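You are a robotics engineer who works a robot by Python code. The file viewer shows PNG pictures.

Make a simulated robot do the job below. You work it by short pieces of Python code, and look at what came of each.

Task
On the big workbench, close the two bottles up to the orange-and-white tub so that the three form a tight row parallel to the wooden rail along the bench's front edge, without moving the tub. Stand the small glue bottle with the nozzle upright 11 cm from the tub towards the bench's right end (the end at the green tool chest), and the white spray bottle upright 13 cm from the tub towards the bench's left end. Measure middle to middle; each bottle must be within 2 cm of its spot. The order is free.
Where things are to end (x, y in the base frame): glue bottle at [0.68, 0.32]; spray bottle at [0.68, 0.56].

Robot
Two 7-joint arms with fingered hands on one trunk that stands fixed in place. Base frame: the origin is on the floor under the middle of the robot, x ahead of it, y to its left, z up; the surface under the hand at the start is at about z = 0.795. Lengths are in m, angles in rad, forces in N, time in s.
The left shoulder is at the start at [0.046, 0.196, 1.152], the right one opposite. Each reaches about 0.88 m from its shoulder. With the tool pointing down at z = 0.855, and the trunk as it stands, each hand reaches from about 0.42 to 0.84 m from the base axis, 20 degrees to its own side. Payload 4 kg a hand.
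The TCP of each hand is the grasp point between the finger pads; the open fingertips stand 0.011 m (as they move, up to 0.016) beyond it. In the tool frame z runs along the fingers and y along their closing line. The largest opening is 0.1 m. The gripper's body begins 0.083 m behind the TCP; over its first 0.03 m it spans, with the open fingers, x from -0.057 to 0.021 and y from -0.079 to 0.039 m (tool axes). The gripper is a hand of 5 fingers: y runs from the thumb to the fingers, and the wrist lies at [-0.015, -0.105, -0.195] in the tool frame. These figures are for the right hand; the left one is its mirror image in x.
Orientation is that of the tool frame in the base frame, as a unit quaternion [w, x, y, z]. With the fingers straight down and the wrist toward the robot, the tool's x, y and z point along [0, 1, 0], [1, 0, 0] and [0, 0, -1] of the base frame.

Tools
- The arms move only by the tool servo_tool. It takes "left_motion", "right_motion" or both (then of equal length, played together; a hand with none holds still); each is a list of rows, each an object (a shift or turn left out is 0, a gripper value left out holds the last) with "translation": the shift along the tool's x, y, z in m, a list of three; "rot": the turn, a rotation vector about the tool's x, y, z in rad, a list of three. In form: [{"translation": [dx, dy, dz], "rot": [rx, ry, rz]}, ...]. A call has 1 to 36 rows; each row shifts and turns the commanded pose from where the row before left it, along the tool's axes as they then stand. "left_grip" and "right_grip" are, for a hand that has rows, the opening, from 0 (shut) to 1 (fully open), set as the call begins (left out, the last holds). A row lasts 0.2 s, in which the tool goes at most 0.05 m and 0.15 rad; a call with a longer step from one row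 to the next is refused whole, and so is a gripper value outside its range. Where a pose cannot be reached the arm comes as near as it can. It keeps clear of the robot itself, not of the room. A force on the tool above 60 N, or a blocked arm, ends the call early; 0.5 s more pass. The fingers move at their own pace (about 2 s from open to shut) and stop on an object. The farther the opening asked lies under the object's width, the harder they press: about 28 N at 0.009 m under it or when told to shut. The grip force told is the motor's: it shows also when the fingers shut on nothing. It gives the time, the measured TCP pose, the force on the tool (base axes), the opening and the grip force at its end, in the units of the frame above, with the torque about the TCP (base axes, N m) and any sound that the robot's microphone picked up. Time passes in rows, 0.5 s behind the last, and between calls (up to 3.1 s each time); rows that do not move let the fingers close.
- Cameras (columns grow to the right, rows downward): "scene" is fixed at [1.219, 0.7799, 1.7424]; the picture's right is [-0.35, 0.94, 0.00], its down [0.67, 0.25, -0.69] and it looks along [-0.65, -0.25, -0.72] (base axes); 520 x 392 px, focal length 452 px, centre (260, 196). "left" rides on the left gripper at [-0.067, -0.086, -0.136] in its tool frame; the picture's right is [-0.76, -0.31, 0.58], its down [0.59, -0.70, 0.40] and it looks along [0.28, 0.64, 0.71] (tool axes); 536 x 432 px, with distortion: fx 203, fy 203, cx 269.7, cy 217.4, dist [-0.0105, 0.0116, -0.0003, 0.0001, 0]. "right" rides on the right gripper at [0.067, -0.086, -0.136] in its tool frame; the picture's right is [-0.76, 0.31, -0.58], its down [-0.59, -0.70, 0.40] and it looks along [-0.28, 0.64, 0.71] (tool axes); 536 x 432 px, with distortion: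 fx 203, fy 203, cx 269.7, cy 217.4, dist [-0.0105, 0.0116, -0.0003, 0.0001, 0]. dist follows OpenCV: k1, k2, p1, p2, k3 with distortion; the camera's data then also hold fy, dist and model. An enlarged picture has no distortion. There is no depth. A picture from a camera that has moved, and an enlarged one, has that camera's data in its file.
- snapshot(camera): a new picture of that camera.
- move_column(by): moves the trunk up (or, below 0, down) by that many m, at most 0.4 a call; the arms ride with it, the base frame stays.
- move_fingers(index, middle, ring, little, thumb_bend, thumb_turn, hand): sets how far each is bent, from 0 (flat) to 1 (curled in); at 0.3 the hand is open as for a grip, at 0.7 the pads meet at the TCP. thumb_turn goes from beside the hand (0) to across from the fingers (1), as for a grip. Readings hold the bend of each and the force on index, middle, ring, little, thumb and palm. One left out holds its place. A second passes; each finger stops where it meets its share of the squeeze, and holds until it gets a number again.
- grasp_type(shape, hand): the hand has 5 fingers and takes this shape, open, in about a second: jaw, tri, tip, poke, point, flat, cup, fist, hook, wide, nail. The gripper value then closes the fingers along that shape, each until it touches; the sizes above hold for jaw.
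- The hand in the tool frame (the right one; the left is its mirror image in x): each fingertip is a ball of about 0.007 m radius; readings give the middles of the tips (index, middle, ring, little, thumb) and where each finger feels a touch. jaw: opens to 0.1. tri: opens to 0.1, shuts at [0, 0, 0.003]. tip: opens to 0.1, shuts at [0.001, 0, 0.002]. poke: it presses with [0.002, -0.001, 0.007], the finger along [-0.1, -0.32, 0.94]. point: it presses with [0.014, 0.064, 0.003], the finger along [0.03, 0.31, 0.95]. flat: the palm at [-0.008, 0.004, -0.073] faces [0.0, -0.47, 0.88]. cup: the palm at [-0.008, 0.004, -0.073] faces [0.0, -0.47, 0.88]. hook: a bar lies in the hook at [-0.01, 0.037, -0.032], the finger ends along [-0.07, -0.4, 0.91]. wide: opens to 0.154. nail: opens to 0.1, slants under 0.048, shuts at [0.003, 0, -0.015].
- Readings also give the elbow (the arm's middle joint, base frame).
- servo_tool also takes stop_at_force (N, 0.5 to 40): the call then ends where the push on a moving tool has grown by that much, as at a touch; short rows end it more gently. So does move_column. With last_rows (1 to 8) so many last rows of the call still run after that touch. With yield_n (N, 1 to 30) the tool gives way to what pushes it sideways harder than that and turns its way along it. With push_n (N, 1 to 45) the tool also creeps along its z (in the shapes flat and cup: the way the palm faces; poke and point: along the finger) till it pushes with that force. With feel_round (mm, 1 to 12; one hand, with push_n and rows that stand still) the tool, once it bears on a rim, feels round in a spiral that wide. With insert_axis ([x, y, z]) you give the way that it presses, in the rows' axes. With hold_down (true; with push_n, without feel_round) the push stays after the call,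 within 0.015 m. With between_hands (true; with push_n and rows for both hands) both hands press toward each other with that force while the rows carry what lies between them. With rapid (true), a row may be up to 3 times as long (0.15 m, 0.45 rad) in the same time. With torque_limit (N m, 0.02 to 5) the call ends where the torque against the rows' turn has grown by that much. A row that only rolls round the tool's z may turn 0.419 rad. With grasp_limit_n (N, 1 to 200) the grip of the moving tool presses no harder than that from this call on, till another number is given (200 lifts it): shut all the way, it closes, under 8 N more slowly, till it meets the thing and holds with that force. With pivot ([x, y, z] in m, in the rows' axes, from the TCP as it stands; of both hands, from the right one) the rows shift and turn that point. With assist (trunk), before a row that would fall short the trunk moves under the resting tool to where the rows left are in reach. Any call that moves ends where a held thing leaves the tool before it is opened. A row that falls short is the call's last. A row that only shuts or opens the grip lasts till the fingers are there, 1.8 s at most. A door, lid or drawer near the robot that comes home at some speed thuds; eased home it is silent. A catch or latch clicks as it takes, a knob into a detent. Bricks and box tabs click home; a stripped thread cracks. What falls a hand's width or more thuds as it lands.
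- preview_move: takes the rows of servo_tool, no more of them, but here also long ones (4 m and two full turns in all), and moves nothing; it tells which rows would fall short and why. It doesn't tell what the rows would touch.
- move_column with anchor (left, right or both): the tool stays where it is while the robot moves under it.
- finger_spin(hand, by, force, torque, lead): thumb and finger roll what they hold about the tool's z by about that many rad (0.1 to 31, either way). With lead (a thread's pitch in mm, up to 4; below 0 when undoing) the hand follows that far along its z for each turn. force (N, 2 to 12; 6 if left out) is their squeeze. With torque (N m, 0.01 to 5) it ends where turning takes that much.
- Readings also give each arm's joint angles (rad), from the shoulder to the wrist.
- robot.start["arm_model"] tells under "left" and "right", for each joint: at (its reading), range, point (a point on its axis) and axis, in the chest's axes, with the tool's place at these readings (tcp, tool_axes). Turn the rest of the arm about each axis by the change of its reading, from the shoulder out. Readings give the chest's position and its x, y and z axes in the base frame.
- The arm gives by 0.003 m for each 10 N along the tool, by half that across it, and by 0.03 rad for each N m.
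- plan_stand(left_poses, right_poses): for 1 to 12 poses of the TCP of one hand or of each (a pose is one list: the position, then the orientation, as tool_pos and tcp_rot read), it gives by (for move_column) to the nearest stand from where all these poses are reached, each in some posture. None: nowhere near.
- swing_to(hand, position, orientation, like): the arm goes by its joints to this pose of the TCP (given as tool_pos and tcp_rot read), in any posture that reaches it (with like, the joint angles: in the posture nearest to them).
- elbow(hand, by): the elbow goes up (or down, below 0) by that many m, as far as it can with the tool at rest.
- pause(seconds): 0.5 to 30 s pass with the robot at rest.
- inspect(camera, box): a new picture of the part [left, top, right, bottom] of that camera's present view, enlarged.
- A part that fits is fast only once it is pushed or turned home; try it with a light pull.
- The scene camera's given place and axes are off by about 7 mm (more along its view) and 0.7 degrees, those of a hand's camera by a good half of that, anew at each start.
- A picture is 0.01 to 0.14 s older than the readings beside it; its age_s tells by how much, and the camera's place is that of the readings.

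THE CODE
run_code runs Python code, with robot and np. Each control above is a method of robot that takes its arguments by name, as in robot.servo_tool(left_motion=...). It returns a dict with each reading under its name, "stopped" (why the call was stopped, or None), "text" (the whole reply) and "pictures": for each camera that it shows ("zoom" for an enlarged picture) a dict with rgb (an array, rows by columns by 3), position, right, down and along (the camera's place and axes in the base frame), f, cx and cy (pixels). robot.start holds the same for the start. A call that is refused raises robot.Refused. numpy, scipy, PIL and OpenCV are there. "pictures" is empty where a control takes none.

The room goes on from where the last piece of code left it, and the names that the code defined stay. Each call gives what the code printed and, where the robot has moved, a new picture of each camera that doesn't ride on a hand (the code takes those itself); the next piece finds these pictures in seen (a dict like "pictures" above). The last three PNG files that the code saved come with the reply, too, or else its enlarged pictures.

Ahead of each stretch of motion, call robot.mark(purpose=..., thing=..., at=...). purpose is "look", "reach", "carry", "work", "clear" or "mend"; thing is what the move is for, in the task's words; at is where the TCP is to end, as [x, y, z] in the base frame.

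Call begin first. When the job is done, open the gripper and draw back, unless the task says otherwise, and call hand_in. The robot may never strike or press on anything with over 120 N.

Request:
begin()

```text
The code runs in /workdir/runs/start0.
clock: 0.0
left_tool_pos: [0.393, 0.4852, 1.1266]
left_tcp_rot: [0.0, 0.707, 0.707, 0.0]
left_wrist_force: [0.2, -0.3, 0.0]
left_wrist_torque: [-0.01, -0.02, 0.0]
left_grip_width: 0.0994
left_grasp_force: 0.0
left_shape: jaw
left_bend: [0.3, 0.3, 0.3, 0.3, 0.3, 0.98]
left_finger forces: [0.1, 0.0, 0.0, 0.0, 0.1, 0.1]
left_fingertips: [[-0.0061, 0.0554, -0.0003], [0.0116, 0.0572, 0.0041], [0.0272, 0.0571, 0.0003], [0.043, 0.0527, -0.021], [0.0001, -0.0579, 0.0031]]
left_joint angles: [0.188, 1.314, 0.7, 1.939, 1.414, -1.778, 0.201]
left_elbow: [0.0768, 0.5331, 1.0856]
right_tool_pos: [0.6216, 0.0571, 1.0783]
right_tcp_rot: [0.0, 0.707, 0.707, -0.001]
right_wrist_force: [-0.5, 0.8, 0.0]
right_wrist_torque: [-0.02, 0.0, 0.0]
right_grip_width: 0.1
right_grasp_force: 0.1
right_shape: jaw
right_bend: [0.3, 0.3, 0.3, 0.3, 0.3, 0.98]
right_finger forces: [0.0, 0.0, 0.0, 0.0, 0.1, 0.0]
right_fingertips: [[0.0061, 0.0542, -0.0009], [-0.0108, 0.0575, 0.0039], [-0.0281, 0.0574, -0.0007], [-0.043, 0.053, -0.0213], [-0.0001, -0.0575, 0.0029]]
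right_joint angles: [1.536, 0.115, -1.014, 1.415, 0.731, -1.775, 0.984]
right_elbow: [0.3852, -0.209, 1.1287]
trunk travel left (down, up): [-0.35, 0.397]
chest position: [0.0256, -0.0, 1.1538]
chest axes: [[0.9962, -0.0002, -0.0866], [0.0002, 1.0, -0.0002], [0.0866, 0.0002, 0.9962]]
at 0 s; pictures: scene
```

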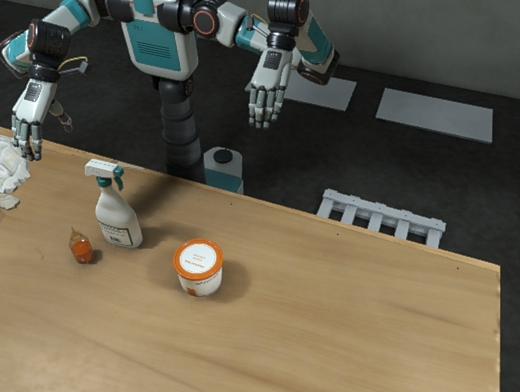

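```python
from PIL import Image
import json
print({k:(v if k not in('pictures',) else list(v)) for k,v in robot.start.items() if k!='text'})
sc=robot.start['pictures']['scene']
print({k:v for k,v in sc.items() if k!='rgb'})
z=robot.inspect(camera='scene',box=[50,140,250,310])
zz=z['pictures']['zoom']
print({k:v for k,v in zz.items() if k!='rgb'}, zz['rgb'].shape)
Image.fromarray(zz['rgb']).save('z0.png')
L=robot.snapshot(camera='left')['pictures']['left']
R=robot.snapshot(camera='right')['pictures']['right']
Image.fromarray(L['rgb']).resize((1072,864),Image.LANCZOS).save('L0.png')
Image.fromarray(R['rgb']).resize((1072,864),Image.LANCZOS).save('R0.png')
print({k:v for k,v in L.items() if k!='rgb'})
print({k:v for k,v in R.items() if k!='rgb'})
```

```text
{'stopped': None, 'clock': 0.0, 'left_tool_pos': [0.393, 0.4852, 1.1266], 'left_tcp_rot': [0.0, 0.707, 0.707, 0.0], 'left_wrist_force': [0.2, -0.3, 0.0], 'left_wrist_torque': [-0.01, -0.02, 0.0], 'left_grip_width': 0.0994, 'left_grasp_force': 0.0, 'left_shape': 'jaw', 'left_bend': [0.3, 0.3, 0.3, 0.3, 0.3, 0.98], 'left_finger forces': [0.1, 0.0, 0.0, 0.0, 0.1, 0.1], 'left_fingertips': [[-0.0061, 0.0554, -0.0003], [0.0116, 0.0572, 0.0041], [0.0272, 0.0571, 0.0003], [0.043, 0.0527, -0.021], [0.0001, -0.0579, 0.0031]], 'left_joint angles': [0.188, 1.314, 0.7, 1.939, 1.414, -1.778, 0.201], 'left_elbow': [0.0768, 0.5331, 1.0856], 'right_tool_pos': [0.6216, 0.0571, 1.0783], 'right_tcp_rot': [0.0, 0.707, 0.707, -0.001], 'right_wrist_force': [-0.5, 0.8, 0.0], 'right_wrist_torque': [-0.02, 0.0, 0.0], 'right_grip_width': 0.1, 'right_grasp_force': 0.1, 'right_shape': 'jaw', 'right_bend': [0.3, 0.3, 0.3, 0.3, 0.3, 0.98], 'right_finger forces': [0.0, 0.0, 0.0, 0.0, 0.1, 0.0], 'right_fingertips': [[0.0061, 0.0542, -0.0009], [-0.0108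, 0.0575, 0.0039], [-0.0281, 0.0574, -0.0007], [-0.043, 0.053, -0.0213], [-0.0001, -0.0575, 0.0029]], 'right_joint angles': [1.536, 0.115, -1.014, 1.415, 0.731, -1.775, 0.984], 'right_elbow': [0.3852, -0.209, 1.1287], 'trunk travel left (down, up)': [-0.35, 0.397], 'chest position': [0.0256, -0.0, 1.1538], 'chest axes': [[0.9962, -0.0002, -0.0866], [0.0002, 1.0, -0.0002], [0.0866, 0.0002, 0.9962]], 'pictures': ['scene', 'right', 'left'], 'arm_model': {'left': {'at': [0.18884, 1.31441, 0.6997, 1.93889, 1.41407, -1.77884, 0.20124], 'range': [[-1.15192, 2.96706], [-0.40143, 2.56563], [-2.56563, 2.56563], [0.03491, 2.51327], [-2.86234, 2.86234], [-2.00713, 2.00713], [-3.00197, 3.00197]], 'point': [[0.0195, 0.125, 0.0003], [0.0195, 0.196, 0.0003], [0.0244, 0.2956, -0.0253], [0.0552, 0.5329, -0.0621], [0.1217, 0.5423, 0.0196], [0.2455, 0.5001, 0.1908], [0.2823, 0.5001, 0.15]], 'axis': [[0.0, -1.0, -0.0002], [0.9821, 0.0, 0.1881], [-0.0477, -0.9674, 0.2489], [0.7717, -0.1939, -0.6057], [-0.5745, 0.1959, -0.7947], [-0.1489, -0.9797, -0.1338], [-0.6688, 0.0001, 0.7435]], 'slides': [False, False, False, False, False, False, False], 'tcp': [0.3672, 0.4851, 0.0057], 'tool_axes': [[0.0003, 1.0, 0.0002], [0.9962, -0.0004, 0.0867], [0.0867, 0.0002, -0.9962]]}, 'right': {'at': [1.53641, 0.11537, -1.01421, 1.41616, 0.73182, -1.77535, 0.98454], 'range': [[-1.15192, 2.96706], [-0.40143, 2.56563], [-2.56563, 2.56563], [0.03491, 2.51327], [-2.86234, 2.86234], [-2.00713, 2.00713], [-3.00197, 3.00197]], 'point': [[0.0195, -0.1254, 0.0002], [0.0195, -0.1964, 0.0002], [0.1217, -0.2082, -0.0032], [0.3638, -0.2102, 0.0046], [0.4201, -0.135, 0.0532], [0.4777, 0.0407, 0.1637], [0.5144, 0.0408, 0.1228]], 'axis': [[0.0, -1.0, -0.0002], [-0.034, 0.0002, -0.9994], [0.9928, -0.1151, -0.0338], [-0.0319, -0.5249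, 0.8506], [0.267, 0.8156, 0.5133], [0.6198, -0.5532, 0.5566], [0.6683, 0.0004, -0.7439]], 'slides': [False, False, False, False, False, False, False], 'tcp': [0.5992, 0.0558, -0.0214], 'tool_axes': [[-0.0003, 1.0, 0.0002], [0.9963, 0.0003, 0.086], [0.086, 0.0003, -0.9963]]}}}
{'position': array([1.219 , 0.7799, 1.7424]), 'right': array([-0.3539,  0.9353,  0.    ]), 'down': array([ 0.6734,  0.2549, -0.6939]), 'along': array([-0.649 , -0.2456, -0.72  ]), 'f': 452.4, 'cx': 260.0, 'cy': 196.0, 'age_s': 0.069}
{'position': array([1.219 , 0.7799, 1.7424]), 'right': array([-0.3539,  0.9353,  0.    ]), 'down': array([ 0.6734,  0.2549, -0.6939]), 'along': array([-0.649 , -0.2456, -0.72  ]), 'f': 1043.1, 'cx': 513.6, 'cy': 129.1, 'age_s': 0.069} (392, 520, 3)
{'position': array([0.3084, 0.4187, 1.2625]), 'right': array([-0.3072, -0.7576, -0.5759]), 'down': array([-0.7037,  0.5882, -0.3984]), 'along': array([ 0.6406,  0.2829, -0.7138]), 'f': 203.0, 'cx': 269.7, 'cy': 217.4, 'fy': 203.0, 'dist': array([-0.0105,  0.0116, -0.0003,  0.0001,  0.    ]), 'model': 'radial', 'age_s': 0.048}
{'position': array([0.5353, 0.1244, 1.2158]), 'right': array([ 0.3073, -0.7575,  0.576 ]), 'down': array([-0.7041, -0.5882, -0.3979]), 'along': array([ 0.6402, -0.2832, -0.7141]), 'f': 203.0, 'cx': 269.7, 'cy': 217.4, 'fy': 203.0, 'dist': array([-0.0105,  0.0116, -0.0003,  0.0001,  0.    ]), 'model': 'radial', 'age_s': 0.013}
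at 0 s; pictures: z0.png, L0.png, R0.png
```

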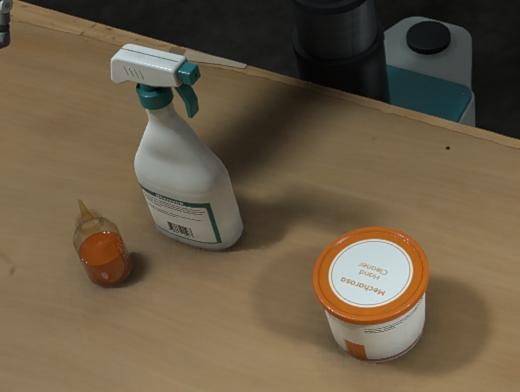

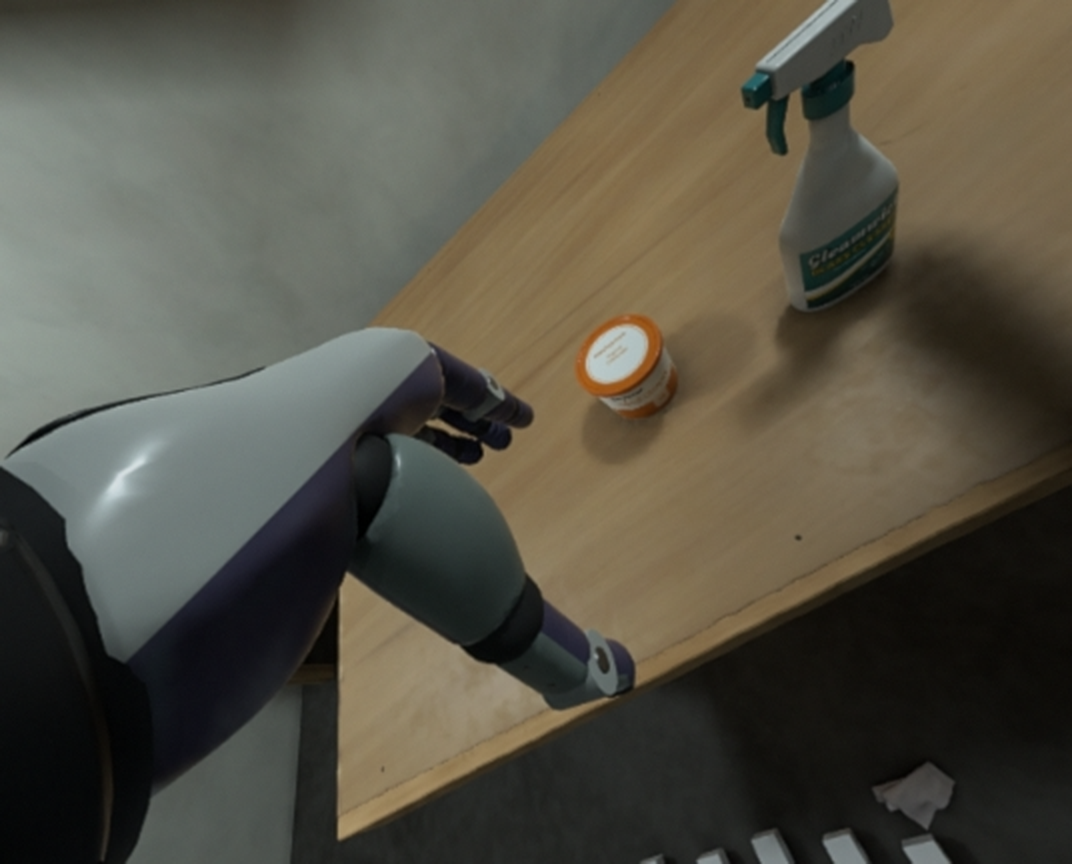

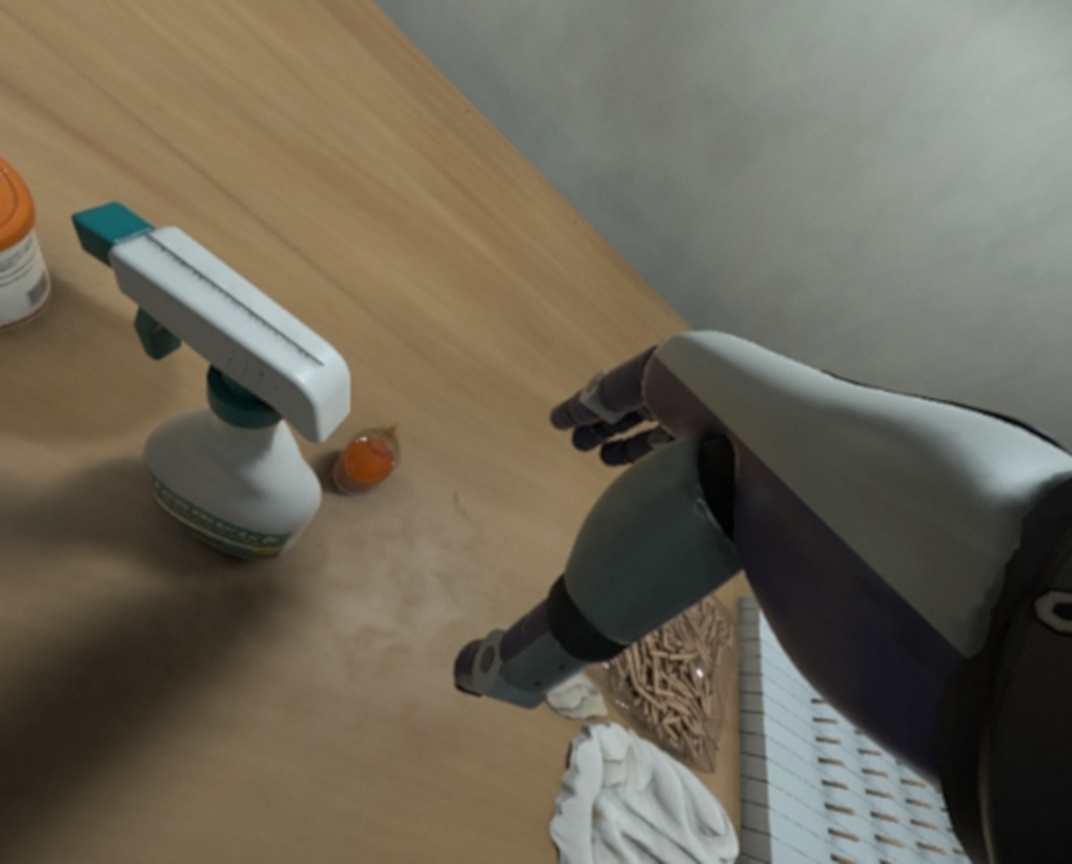

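```python
import cv2
def insp(cam,box,name,scale=2):
    p=robot.inspect(camera=cam,box=box)['pictures']['zoom']
    im=Image.fromarray(p['rgb']); 
    im.resize((im.width*scale,im.height*scale),Image.LANCZOS).save(name)
    p=dict(p); p['scale']=scale
    print(name,p['rgb'].shape,{k:v for k,v in p.items() if k!='rgb'})
    return p
def ray(p,u,v):
    s=p.get('scale',1)
    u=(u+0.5)/s-0.5; v=(v+0.5)/s-0.5
    if 'dist' in p:
        K=np.array([[p['f'],0,p['cx']],[0,p.get('fy',p['f']),p['cy']],[0,0,1]])
        x,y=cv2.undistortPoints(np.array([[[u,v]]],float),K,np.array(p['dist']))[0,0]
    else:
        x=(u-p['cx'])/p['f']; y=(v-p['cy'])/p['f']
    d=np.array(p['along'])+x*np.array(p['right'])+y*np.array(p['down'])
    return np.array(p['position']),d/np.linalg.norm(d)
def onz(p,u,v,z):
    o,d=ray(p,u,v); return o+d*(z-o[2])/d[2]
def tri(obs):
    A=np.zeros((3,3));b=np.zeros(3);rs=[]
    for p,u,v in obs:
        o,d=ray(p,u,v);M=np.eye(3)-np.outer(d,d);A+=M;b+=M@o;rs.append((o,M))
    X=np.linalg.solve(A,b)
    return X.round(4),[round(float(np.linalg.norm(M@(X-o))),4) for o,M in rs]
def proj(p,X):
    X=np.atleast_2d(X)-np.array(p['position'])
    x=X@np.array(p['right']);y=X@np.array(p['down']);z=X@np.array(p['along'])
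    x=x/z;y=y/z
    if 'dist' in p:
        k1,k2,p1,p2,k3=p['dist'];r2=x*x+y*y
        f=1+k1*r2+k2*r2**2+k3*r2**3
        x,y=x*f+2*p1*x*y+p2*(r2+2*x*x),y*f+p1*(r2+2*y*y)+2*p2*x*y
    s=p.get('scale',1)
    return np.stack([(x*p['f']+p['cx']+0.5)*s-0.5,(y*p['f']+p['cy']+0.5)*s-0.5],1)
S1=insp('scene',[55,150,195,275],'S1.png')
L1=insp('left',[270,0,470,220],'L1.png')
R1=insp('right',[0,70,240,300],'R1.png')
```

```text
S1.png (392, 520, 3) {'position': array([1.219 , 0.7799, 1.7424]), 'right': array([-0.3539,  0.9353,  0.    ]), 'down': array([ 0.6734,  0.2549, -0.6939]), 'along': array([-0.649 , -0.2456, -0.72  ]), 'f': 1418.6, 'cx': 683.4, 'cy': 144.3, 'age_s': 0.069, 'scale': 2}
L1.png (434, 536, 3) {'position': array([0.3084, 0.4187, 1.2625]), 'right': array([-0.3072, -0.7576, -0.5759]), 'down': array([-0.7037,  0.5882, -0.3984]), 'along': array([ 0.6406,  0.2829, -0.7138]), 'f': 402.0, 'cx': 69.5, 'cy': 428.6, 'age_s': 0.048, 'scale': 2}
R1.png (434, 536, 3) {'position': array([0.5353, 0.1244, 1.2158]), 'right': array([ 0.3073, -0.7575,  0.576 ]), 'down': array([-0.7041, -0.5882, -0.3979]), 'along': array([ 0.6402, -0.2832, -0.7141]), 'f': 382.2, 'cx': 505.3, 'cy': 277.9, 'age_s': 0.013, 'scale': 2}
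at 0 s; pictures: S1.png, L1.png, R1.png
```

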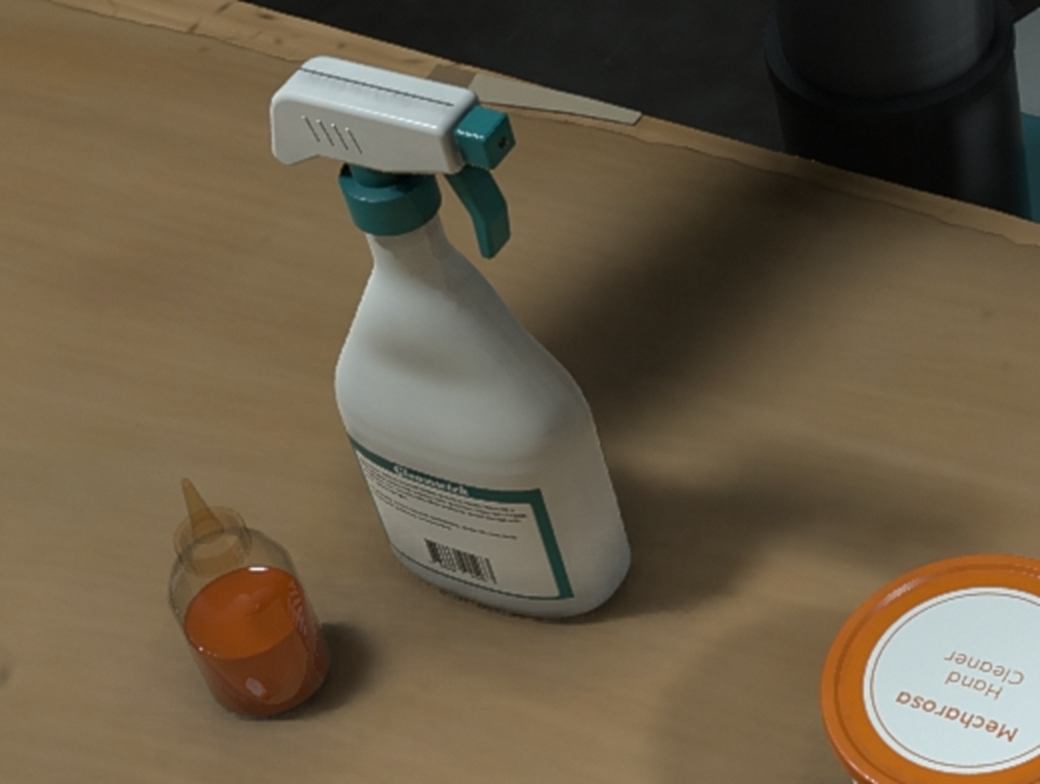

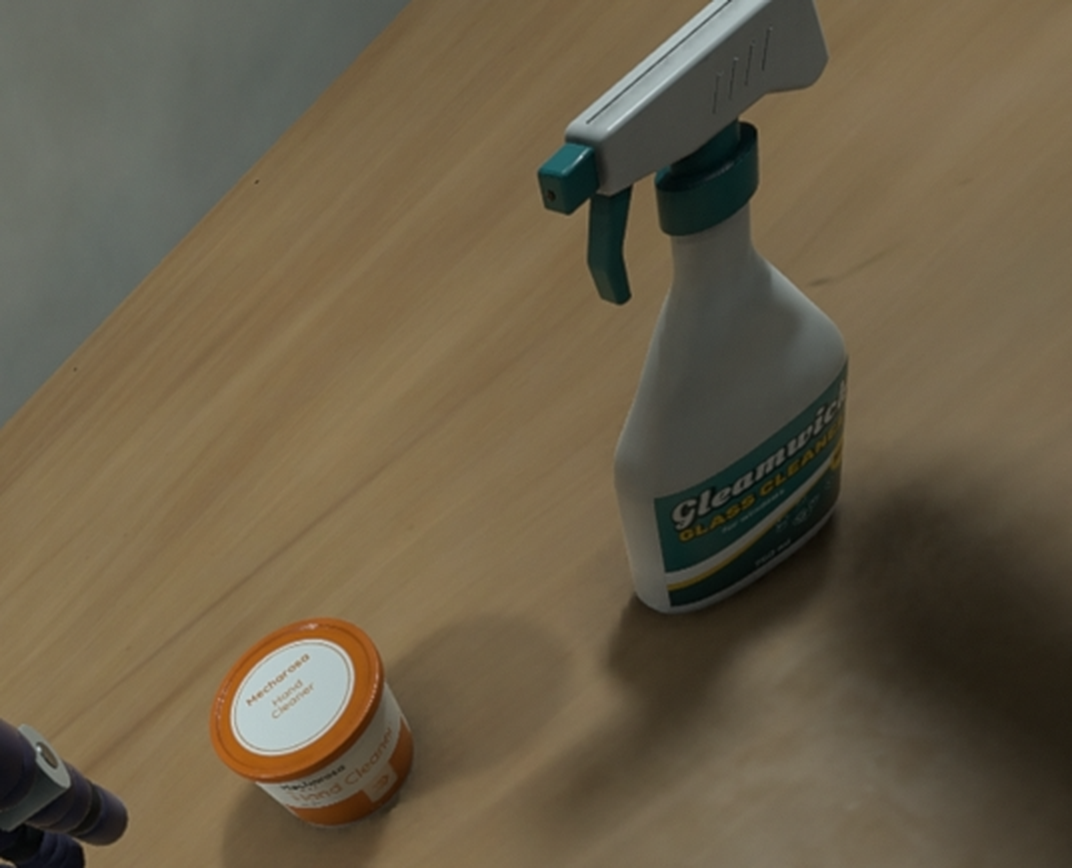

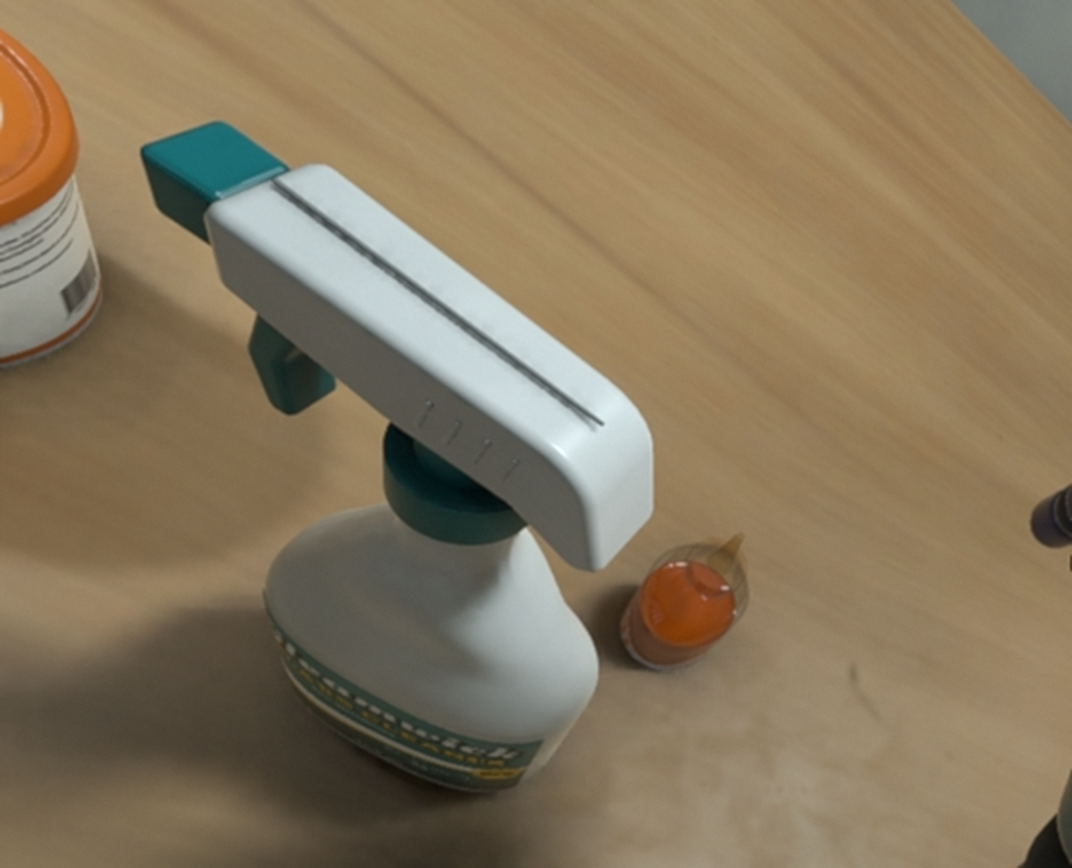

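```python
print('line front',tri([(S1,453,105),(L1,587,123),(R1,275,181)]))
print('line front LR',tri([(L1,587,123),(R1,275,181)]))
print('line back',tri([(S1,301,69),(R1,603,423)]))
print('nozzle hole',tri([(S1,503,143),(L1,551,195)]))
print('trigger tip',tri([(S1,493,252),(L1,617,299),(R1,305,398)]))
print('glue tip',tri([(S1,186,480),(R1,741,535)]))
print('glue liquid ctr',tri([(S1,246,612),(R1,688,603)]))
S2=insp('scene',[160,225,240,305],'S2.png')
S3=insp('scene',[50,215,116,275],'S3.png')
R2=insp('right',[150,195,220,260],'R2.png')
```

```text
line front (array([0.6349, 0.2208, 1.0668]), [0.0069, 0.0009, 0.0068])
line front LR (array([0.6289, 0.2242, 1.0698]), [0.0003, 0.0003])
line back (array([0.6363, 0.156 , 1.0624]), [0.0061, 0.0061])
nozzle hole (array([0.6391, 0.2339, 1.0521]), [0.0019, 0.0019])
trigger tip (array([0.6357, 0.2204, 0.9943]), [0.0082, 0.0009, 0.008])
glue tip (array([0.7237, 0.1194, 0.914 ]), [0.0068, 0.0068])
glue liquid ctr (array([0.7231, 0.1191, 0.8319]), [0.0074, 0.0074])
S2.png (392, 520, 3) {'position': array([1.219 , 0.7799, 1.7424]), 'right': array([-0.3539,  0.9353,  0.    ]), 'down': array([ 0.6734,  0.2549, -0.6939]), 'along': array([-0.649 , -0.2456, -0.72  ]), 'f': 2216.6, 'cx': 554.0, 'cy': -142.1, 'age_s': 0.069, 'scale': 2}
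S3.png (392, 520, 3) {'position': array([1.219 , 0.7799, 1.7424]), 'right': array([-0.3539,  0.9353,  0.    ]), 'down': array([ 0.6734,  0.2549, -0.6939]), 'along': array([-0.649 , -0.2456, -0.72  ]), 'f': 2955.5, 'cx': 1416.4, 'cy': -124.1, 'age_s': 0.069, 'scale': 2}
R2.png (434, 536, 3) {'position': array([0.5353, 0.1244, 1.2158]), 'right': array([ 0.3073, -0.7575,  0.576 ]), 'down': array([-0.7041, -0.5882, -0.3979]), 'along': array([ 0.6402, -0.2832, -0.7141]), 'f': 1351.2, 'cx': 832.9, 'cy': 149.3, 'age_s': 0.013, 'scale': 2}
at 0 s; pictures: S2.png, S3.png, R2.png
```

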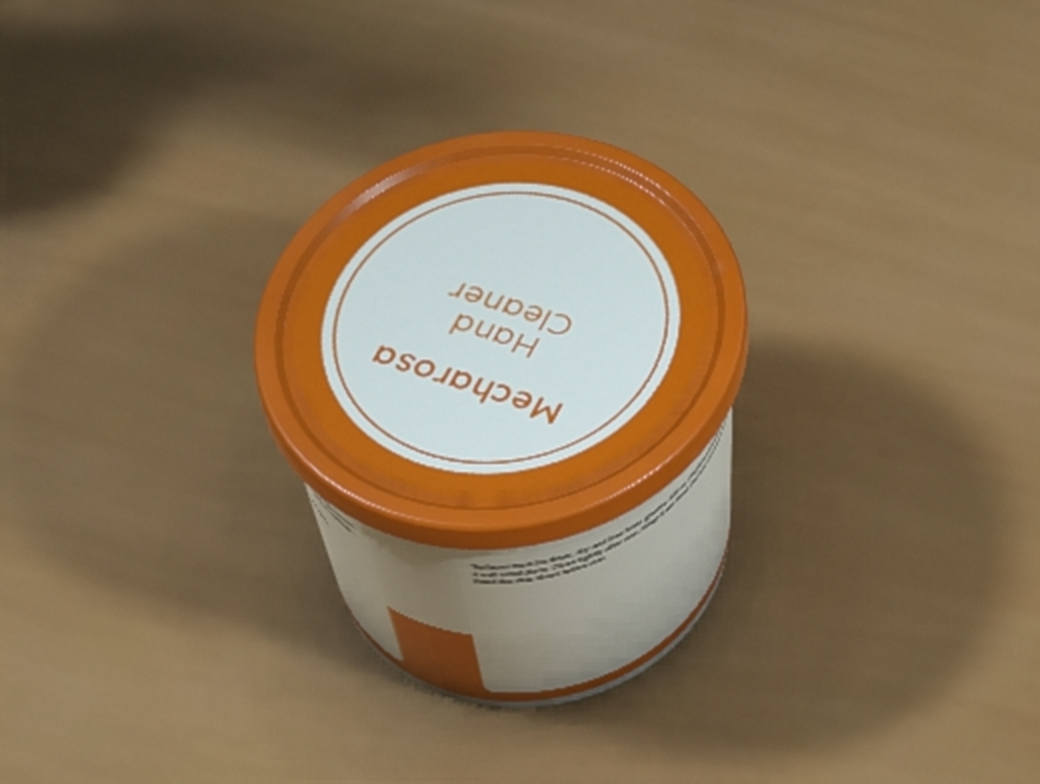

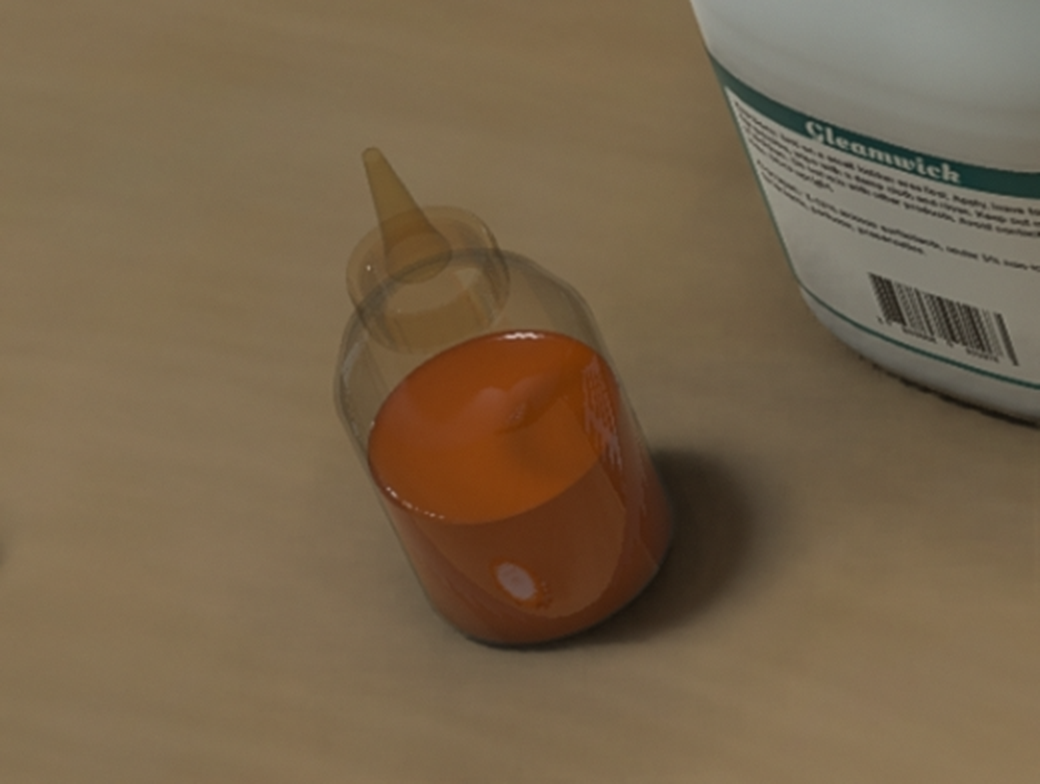

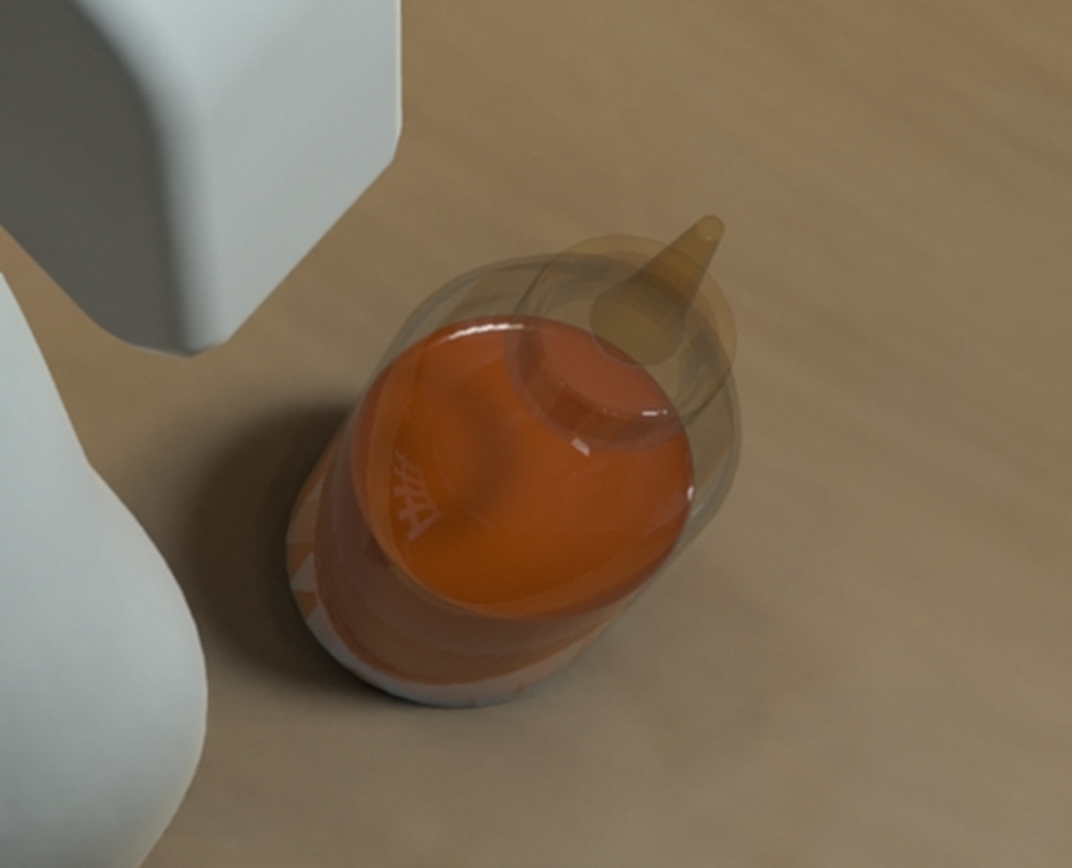

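```python
S4=insp('scene',[210,170,510,300],'S4.png')
L2=insp('left',[150,220,440,432],'L2.png')
L3=insp('left',[275,145,355,220],'L3.png')
```

```text
S4.png (392, 520, 3) {'position': array([1.219 , 0.7799, 1.7424]), 'right': array([-0.3539,  0.9353,  0.    ]), 'down': array([ 0.6734,  0.2549, -0.6939]), 'along': array([-0.649 , -0.2456, -0.72  ]), 'f': 784.1, 'cx': 86.7, 'cy': 128.4, 'age_s': 0.069, 'scale': 2}
L2.png (434, 536, 3) {'position': array([0.3084, 0.4187, 1.2625]), 'right': array([-0.3072, -0.7576, -0.5759]), 'down': array([-0.7037,  0.5882, -0.3984]), 'along': array([ 0.6406,  0.2829, -0.7138]), 'f': 374.5, 'cx': 221.2, 'cy': 32.9, 'age_s': 0.048, 'scale': 2}
L3.png (434, 536, 3) {'position': array([0.3084, 0.4187, 1.2625]), 'right': array([-0.3072, -0.7576, -0.5759]), 'down': array([-0.7037,  0.5882, -0.3984]), 'along': array([ 0.6406,  0.2829, -0.7138]), 'f': 1171.7, 'cx': 6.0, 'cy': 418.6, 'age_s': 0.048, 'scale': 2}
at 0 s; pictures: S4.png, L2.png, L3.png
```

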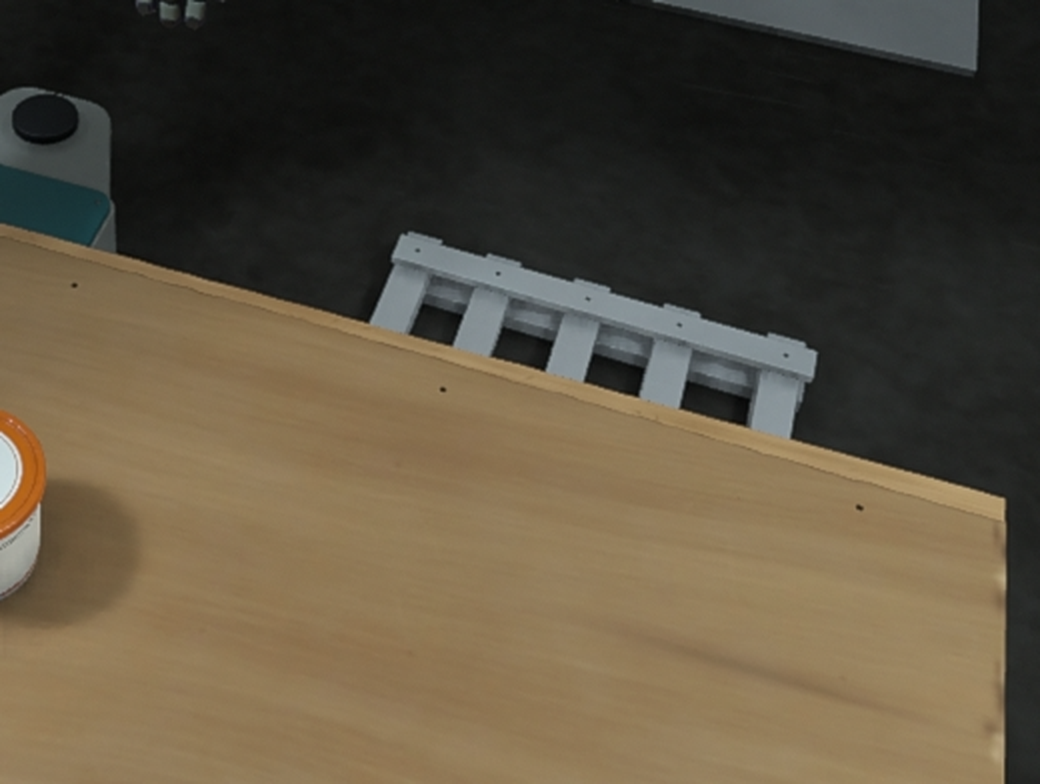

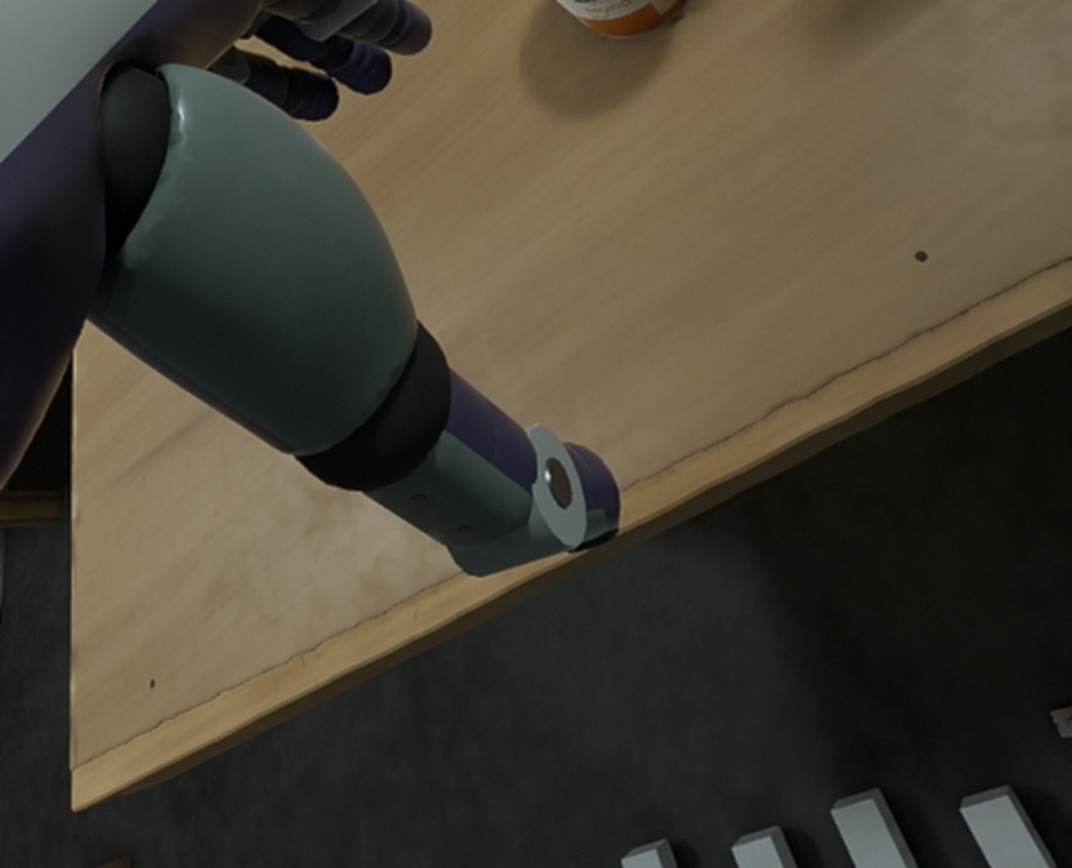

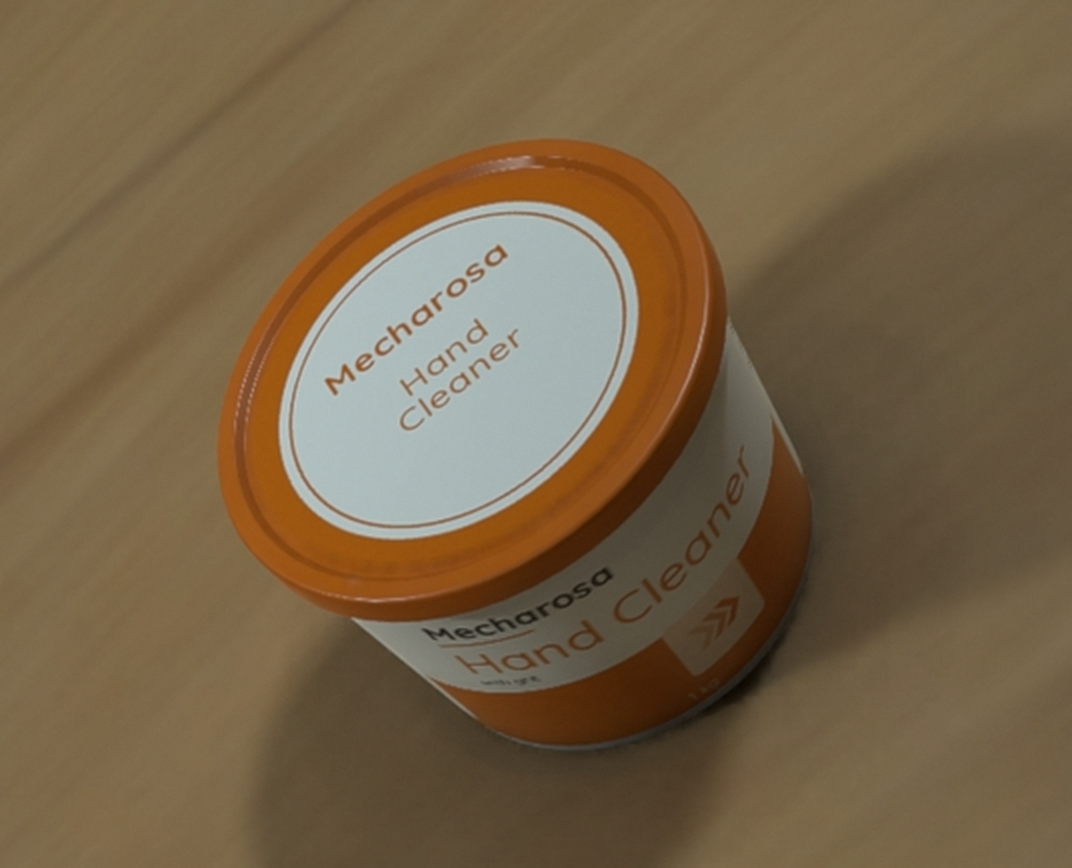

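```python
from scipy.spatial.transform import Rotation as Ro
from scipy.optimize import least_squares
for n,p in dict(S1=S1,S2=S2,S3=S3,S4=S4).items(): p['cam']='S'
for p in (L1,L2,L3): p['cam']='L'
for p in (R1,R2): p['cam']='R'
feats={
'lf':[(S1,453,105),(L1,587,123),(R1,275,181)],
'lb':[(S1,301,69),(R1,603,423)],
'nh':[(S1,503,143),(L1,551,195)],
'gt':[(S3,371,154),(R2,710,228)],
'gn':[(S3,418,257),(R2,637,324)],
'gl':[(S3,488,428),(R2,522,467)],
'd1':[(S4,74,285),(L2,921,256)],
'd3':[(S4,859,508),(L2,152,684)],
'cor':[(S4,1004,521),(L2,72,770)],
'tubc':[(S2,501,328),(L3,458,370)],
'tubM':[(S2,561,403),(L3,334,396)],
'tuba':[(S2,383,355),(L3,496,255)],
}
def corr(p,c):
    q=dict(p); M=np.stack([p['right'],p['down'],p['along']],1)
    M2=M@Ro.from_rotvec(c[3:]).as_matrix()
    q['position']=np.array(p['position'])+M@c[:3]
    q['right'],q['down'],q['along']=M2.T
    return q
names=list(feats)
def unpack(x): return {'S':x[:6],'L':x[6:12],'R':x[12:18]},{n:x[18+3*i:21+3*i] for i,n in enumerate(names)}
def res(x):
    C,P=unpack(x);r=[]
    r+=list(C['S']/np.array([.004,.004,.007,.007,.007,.007]))
    for k in 'LR': r+=list(C[k]/np.array([.0025,.0025,.004,.005,.005,.005]))
    for n in names:
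        for p,u,v in feats[n]:
            o,d=ray(corr(p,C[p['cam']]),u,v); e=P[n]-o; e=e-d*(e@d); r+=list(e/0.001)
    for n in('d1','d3','cor'): r.append((P[n][2]-0.795)/0.002)
    r+=list((P['gt'][:2]-P['gl'][:2])/0.001); r+=list((P['gt'][:2]-P['gn'][:2])/0.001)
    r.append((P['lf'][2]-P['lb'][2])/0.001)
    return np.array(r)
x0=np.concatenate([np.zeros(18)]+[tri(feats[n])[0] for n in names])
sol=least_squares(res,x0);C,P=unpack(sol.x)
print(sol.cost,{k:v.round(4) for k,v in C.items()})
for n in names: print(n,P[n].round(4),tri(feats[n]))
cS=lambda p:corr(p,C['S']);cL=lambda p:corr(p,C['L']);cR=lambda p:corr(p,C['R'])
```

```text
5.068205147051306 {'S': array([ 0.0016, -0.0013,  0.0001,  0.0042,  0.0078, -0.0041]), 'L': array([-0.    ,  0.0008,  0.0008, -0.    ,  0.0012,  0.001 ]), 'R': array([ 0.0007,  0.0002,  0.0034,  0.0004,  0.0038, -0.0014])}
lf [0.6317 0.2223 1.0663] (array([0.6349, 0.2208, 1.0668]), [0.0069, 0.0009, 0.0068])
lb [0.6319 0.1578 1.0652] (array([0.6363, 0.156 , 1.0624]), [0.0061, 0.0061])
nh [0.6314 0.2395 1.0545] (array([0.6391, 0.2339, 1.0521]), [0.0019, 0.0019])
gt [0.719  0.1217 0.9157] (array([0.7238, 0.1191, 0.913 ]), [0.0069, 0.0069])
gn [0.7189 0.1217 0.8861] (array([0.7236, 0.1189, 0.8832]), [0.007, 0.007])
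gl [0.719  0.1215 0.8344] (array([0.7235, 0.1183, 0.8313]), [0.0083, 0.0083])
d1 [0.4126 0.3989 0.7958] (array([0.417 , 0.3931, 0.7882]), [0.0051, 0.0051])
d3 [0.411  1.0237 0.7951] (array([0.4149, 1.0184, 0.7922]), [0.0078, 0.0078])
cor [0.3852 1.1233 0.7947] (array([0.3889, 1.1175, 0.7917]), [0.0074, 0.0074])
tubc [0.6749 0.4302 0.8835] (array([0.6819, 0.426 , 0.88  ]), [0.004, 0.004])
tubM [0.6906 0.4543 0.8857] (array([0.6977, 0.4504, 0.8826]), [0.0047, 0.0047])
tuba [0.6932 0.4088 0.8856] (array([0.7004, 0.4046, 0.8823]), [0.0042, 0.0042])
at 0 s; pictures: none, as the robot has not moved
```

```python
def onx(p,u,v,x):
    o,d=ray(p,u,v); return o+d*(x-o[0])/d[0]
pts=[]
for p,l in [(cS(S1),[(393,553),(420,581),(470,603),(520,615),(560,617),(600,607),(625,580)]),(cL(L1),[(636,595),(650,607),(672,612),(700,608),(760,578),(810,545),(835,515)]),(cR(R1),[(320,715),(380,757),(440,785),(480,792)])]:
    q=[onz(p,u,v,0.799)[:2] for u,v in l]; print(np.round(q,3).tolist()); pts+=q
pts=np.array(pts)
def r(x):
    d=pts-x[:2];c,s=np.cos(x[4]),np.sin(x[4]);a=d[:,0]*c+d[:,1]*s;b=-d[:,0]*s+d[:,1]*c
    return ((abs(a/x[2])**2.4+abs(b/x[3])**2.4)**(1/2.4)-1)*0.04
f=least_squares(r,[0.632,0.19,0.03,0.05,0]);print('base',f.x.round(4),np.abs(f.fun).max())
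# head side outline (near side in L: x=0.620; in S: x=0.644)
print('L side',[onx(cL(L1),u,v,0.620).round(3).tolist() for u,v in [(605,140),(612,192),(765,95),(805,88),(827,60),(714,113),(718,75),(765,70),(770,28)]])
print('S side',[onx(cS(S1),u,v,0.644).round(3).tolist() for u,v in [(275,100),(275,155),(288,164),(320,155),(380,170),(450,174),(445,135),(304,115),(317,140),(350,127),(362,152)]])
print('R top',[onz(cR(R1),u,v,1.063).round(3).tolist() for u,v in [(213,208),(325,168),(560,450),(630,400)]])
print('collar S',[onx(cS(S1),u,v,0.632).round(3).tolist() for u,v in [(340,175),(435,178),(352,215),(441,205),(370,240),(441,222)]])
print('collar L',[onx(cL(L1),u,v,0.632).round(3).tolist() for u,v in [(656,182),(756,130),(660,222),(758,187),(674,270),(751,240)]])
# glue silhouette: radius/height from distance of rays to axis
def axd(p,u,v,c):
    o,d=ray(p,u,v); t=((c-o[:2])@d[:2])/(d[:2]@d[:2]); X=o+t*d; return round(float(np.linalg.norm(X[:2]-c)),4),round(float(X[2]),4)
g=np.array([0.719,0.1216])
print('glue S',[axd(cS(S3),u,v,g) for u,v in [(425,595),(385,505),(338,410),(336,380),(345,335),(347,285),(360,320),(490,228),(508,270),(585,300),(600,335),(665,490)]])
print('glue R',[axd(cR(R2),u,v,g) for u,v in [(298,490),(350,415),(405,325),(720,505),(660,575),(590,645),(550,262),(730,380)]])
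t=np.array([0.675,0.430])
print('tub',[axd(cS(S2),u,v,t) for u,v in [(256,360),(747,310),(310,495),(350,610),(732,410),(728,550)]])
# things on the right
R['scale']=2
for n,(u,v) in dict(rag=(620,780),rag2=(575,695),bag=(680,680),peg_a=(742,600),peg_b=(742,850),peg_c=(800,650),peg_d=(940,860)).items(): print(n,onz(R,u,v,0.8).round(3),ray(R,u,v)[1].round(3))
```

```text
[[0.65, 0.135], [0.659, 0.154], [0.661, 0.18], [0.659, 0.203], [0.654, 0.219], [0.644, 0.232], [0.628, 0.234]]
[[0.643, 0.233], [0.63, 0.234], [0.617, 0.23], [0.608, 0.219], [0.602, 0.189], [0.6, 0.162], [0.607, 0.142]]
[[0.606, 0.209], [0.603, 0.182], [0.604, 0.156], [0.609, 0.142]]
base [ 0.6315  0.1802  0.0296  0.0541 -0.0193] 0.002685623722774313
L side [[0.62, 0.224, 1.064], [0.62, 0.225, 1.045], [0.62, 0.167, 1.033], [0.62, 0.152, 1.023], [0.62, 0.144, 1.026], [0.62, 0.185, 1.041], [0.62, 0.183, 1.052], [0.62, 0.166, 1.041], [0.62, 0.164, 1.052]]
S side [[0.644, 0.154, 1.058], [0.644, 0.144, 1.028], [0.644, 0.149, 1.025], [0.644, 0.166, 1.035], [0.644, 0.192, 1.036], [0.644, 0.223, 1.045], [0.644, 0.226, 1.065], [0.644, 0.165, 1.054], [0.644, 0.167, 1.043], [0.644, 0.184, 1.055], [0.644, 0.186, 1.043]]
R top [[0.623, 0.225, 1.063], [0.644, 0.224, 1.063], [0.622, 0.159, 1.063], [0.641, 0.157, 1.063]]
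collar S [[0.632, 0.159, 1.012], [0.632, 0.204, 1.026], [0.632, 0.158, 0.991], [0.632, 0.203, 1.012], [0.632, 0.163, 0.979], [0.632, 0.2, 1.002]]
collar L [[0.632, 0.2, 1.027], [0.632, 0.161, 1.014], [0.632, 0.201, 1.011], [0.632, 0.16, 0.992], [0.632, 0.197, 0.987], [0.632, 0.164, 0.972]]
glue S [(0.0235, 0.7983), (0.023, 0.8269), (0.0233, 0.8566), (0.0214, 0.8643), (0.0167, 0.8744), (0.0127, 0.8864), (0.0132, 0.8764), (0.0137, 0.886), (0.0137, 0.8736), (0.0242, 0.8583), (0.0242, 0.8476), (0.0242, 0.7986)]
glue R [(0.0239, 0.7919), (0.0234, 0.8233), (0.0236, 0.856), (0.0235, 0.8635), (0.0243, 0.8357), (0.024, 0.802), (0.013, 0.8884), (0.0135, 0.8897)]
tub [(0.0567, 0.8936), (0.059, 0.8813), (0.051, 0.8352), (0.0472, 0.7824), (0.0533, 0.8406), (0.0491, 0.7796)]
rag [ 0.58  -0.289  0.8  ] [ 0.077 -0.703 -0.707]
rag2 [ 0.633 -0.204  0.8  ] [ 0.181 -0.61  -0.772]
bag [ 0.712 -0.371  0.8  ] [ 0.263 -0.739 -0.62 ]
peg_a [ 0.894 -0.512  0.8  ] [ 0.426 -0.757 -0.495]
peg_b [ 0.573 -0.502  0.8  ] [ 0.051 -0.832 -0.552]
peg_c [ 0.883 -0.685  0.8  ] [ 0.357 -0.831 -0.427]
peg_d [ 0.694 -1.06   0.8  ] [ 0.125 -0.936 -0.329]
at 0 s; pictures: none, as the robot has not moved
```

```python
R3=insp('right',[230,260,536,432],'R3.png')
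S5=insp('scene',[0,0,200,220],'S5.png')
S6=insp('scene',[210,0,380,140],'S6.png')
```

```text
R3.png (434, 536, 3) {'position': array([0.5353, 0.1244, 1.2158]), 'right': array([ 0.3073, -0.7575,  0.576 ]), 'down': array([-0.7041, -0.5882, -0.3979]), 'along': array([ 0.6402, -0.2832, -0.7141]), 'f': 360.5, 'cx': 70.6, 'cy': 47.9, 'age_s': 0.013, 'scale': 2}
S5.png (392, 520, 3) {'position': array([1.219 , 0.7799, 1.7424]), 'right': array([-0.3539,  0.9353,  0.    ]), 'down': array([ 0.6734,  0.2549, -0.6939]), 'along': array([-0.649 , -0.2456, -0.72  ]), 'f': 806.0, 'cx': 463.3, 'cy': 349.2, 'age_s': 0.069, 'scale': 2}
S6.png (392, 520, 3) {'position': array([1.219 , 0.7799, 1.7424]), 'right': array([-0.3539,  0.9353,  0.    ]), 'down': array([ 0.6734,  0.2549, -0.6939]), 'along': array([-0.649 , -0.2456, -0.72  ]), 'f': 1266.6, 'cx': 162.0, 'cy': 548.8, 'age_s': 0.069, 'scale': 2}
at 0 s; pictures: R3.png, S5.png, S6.png
```

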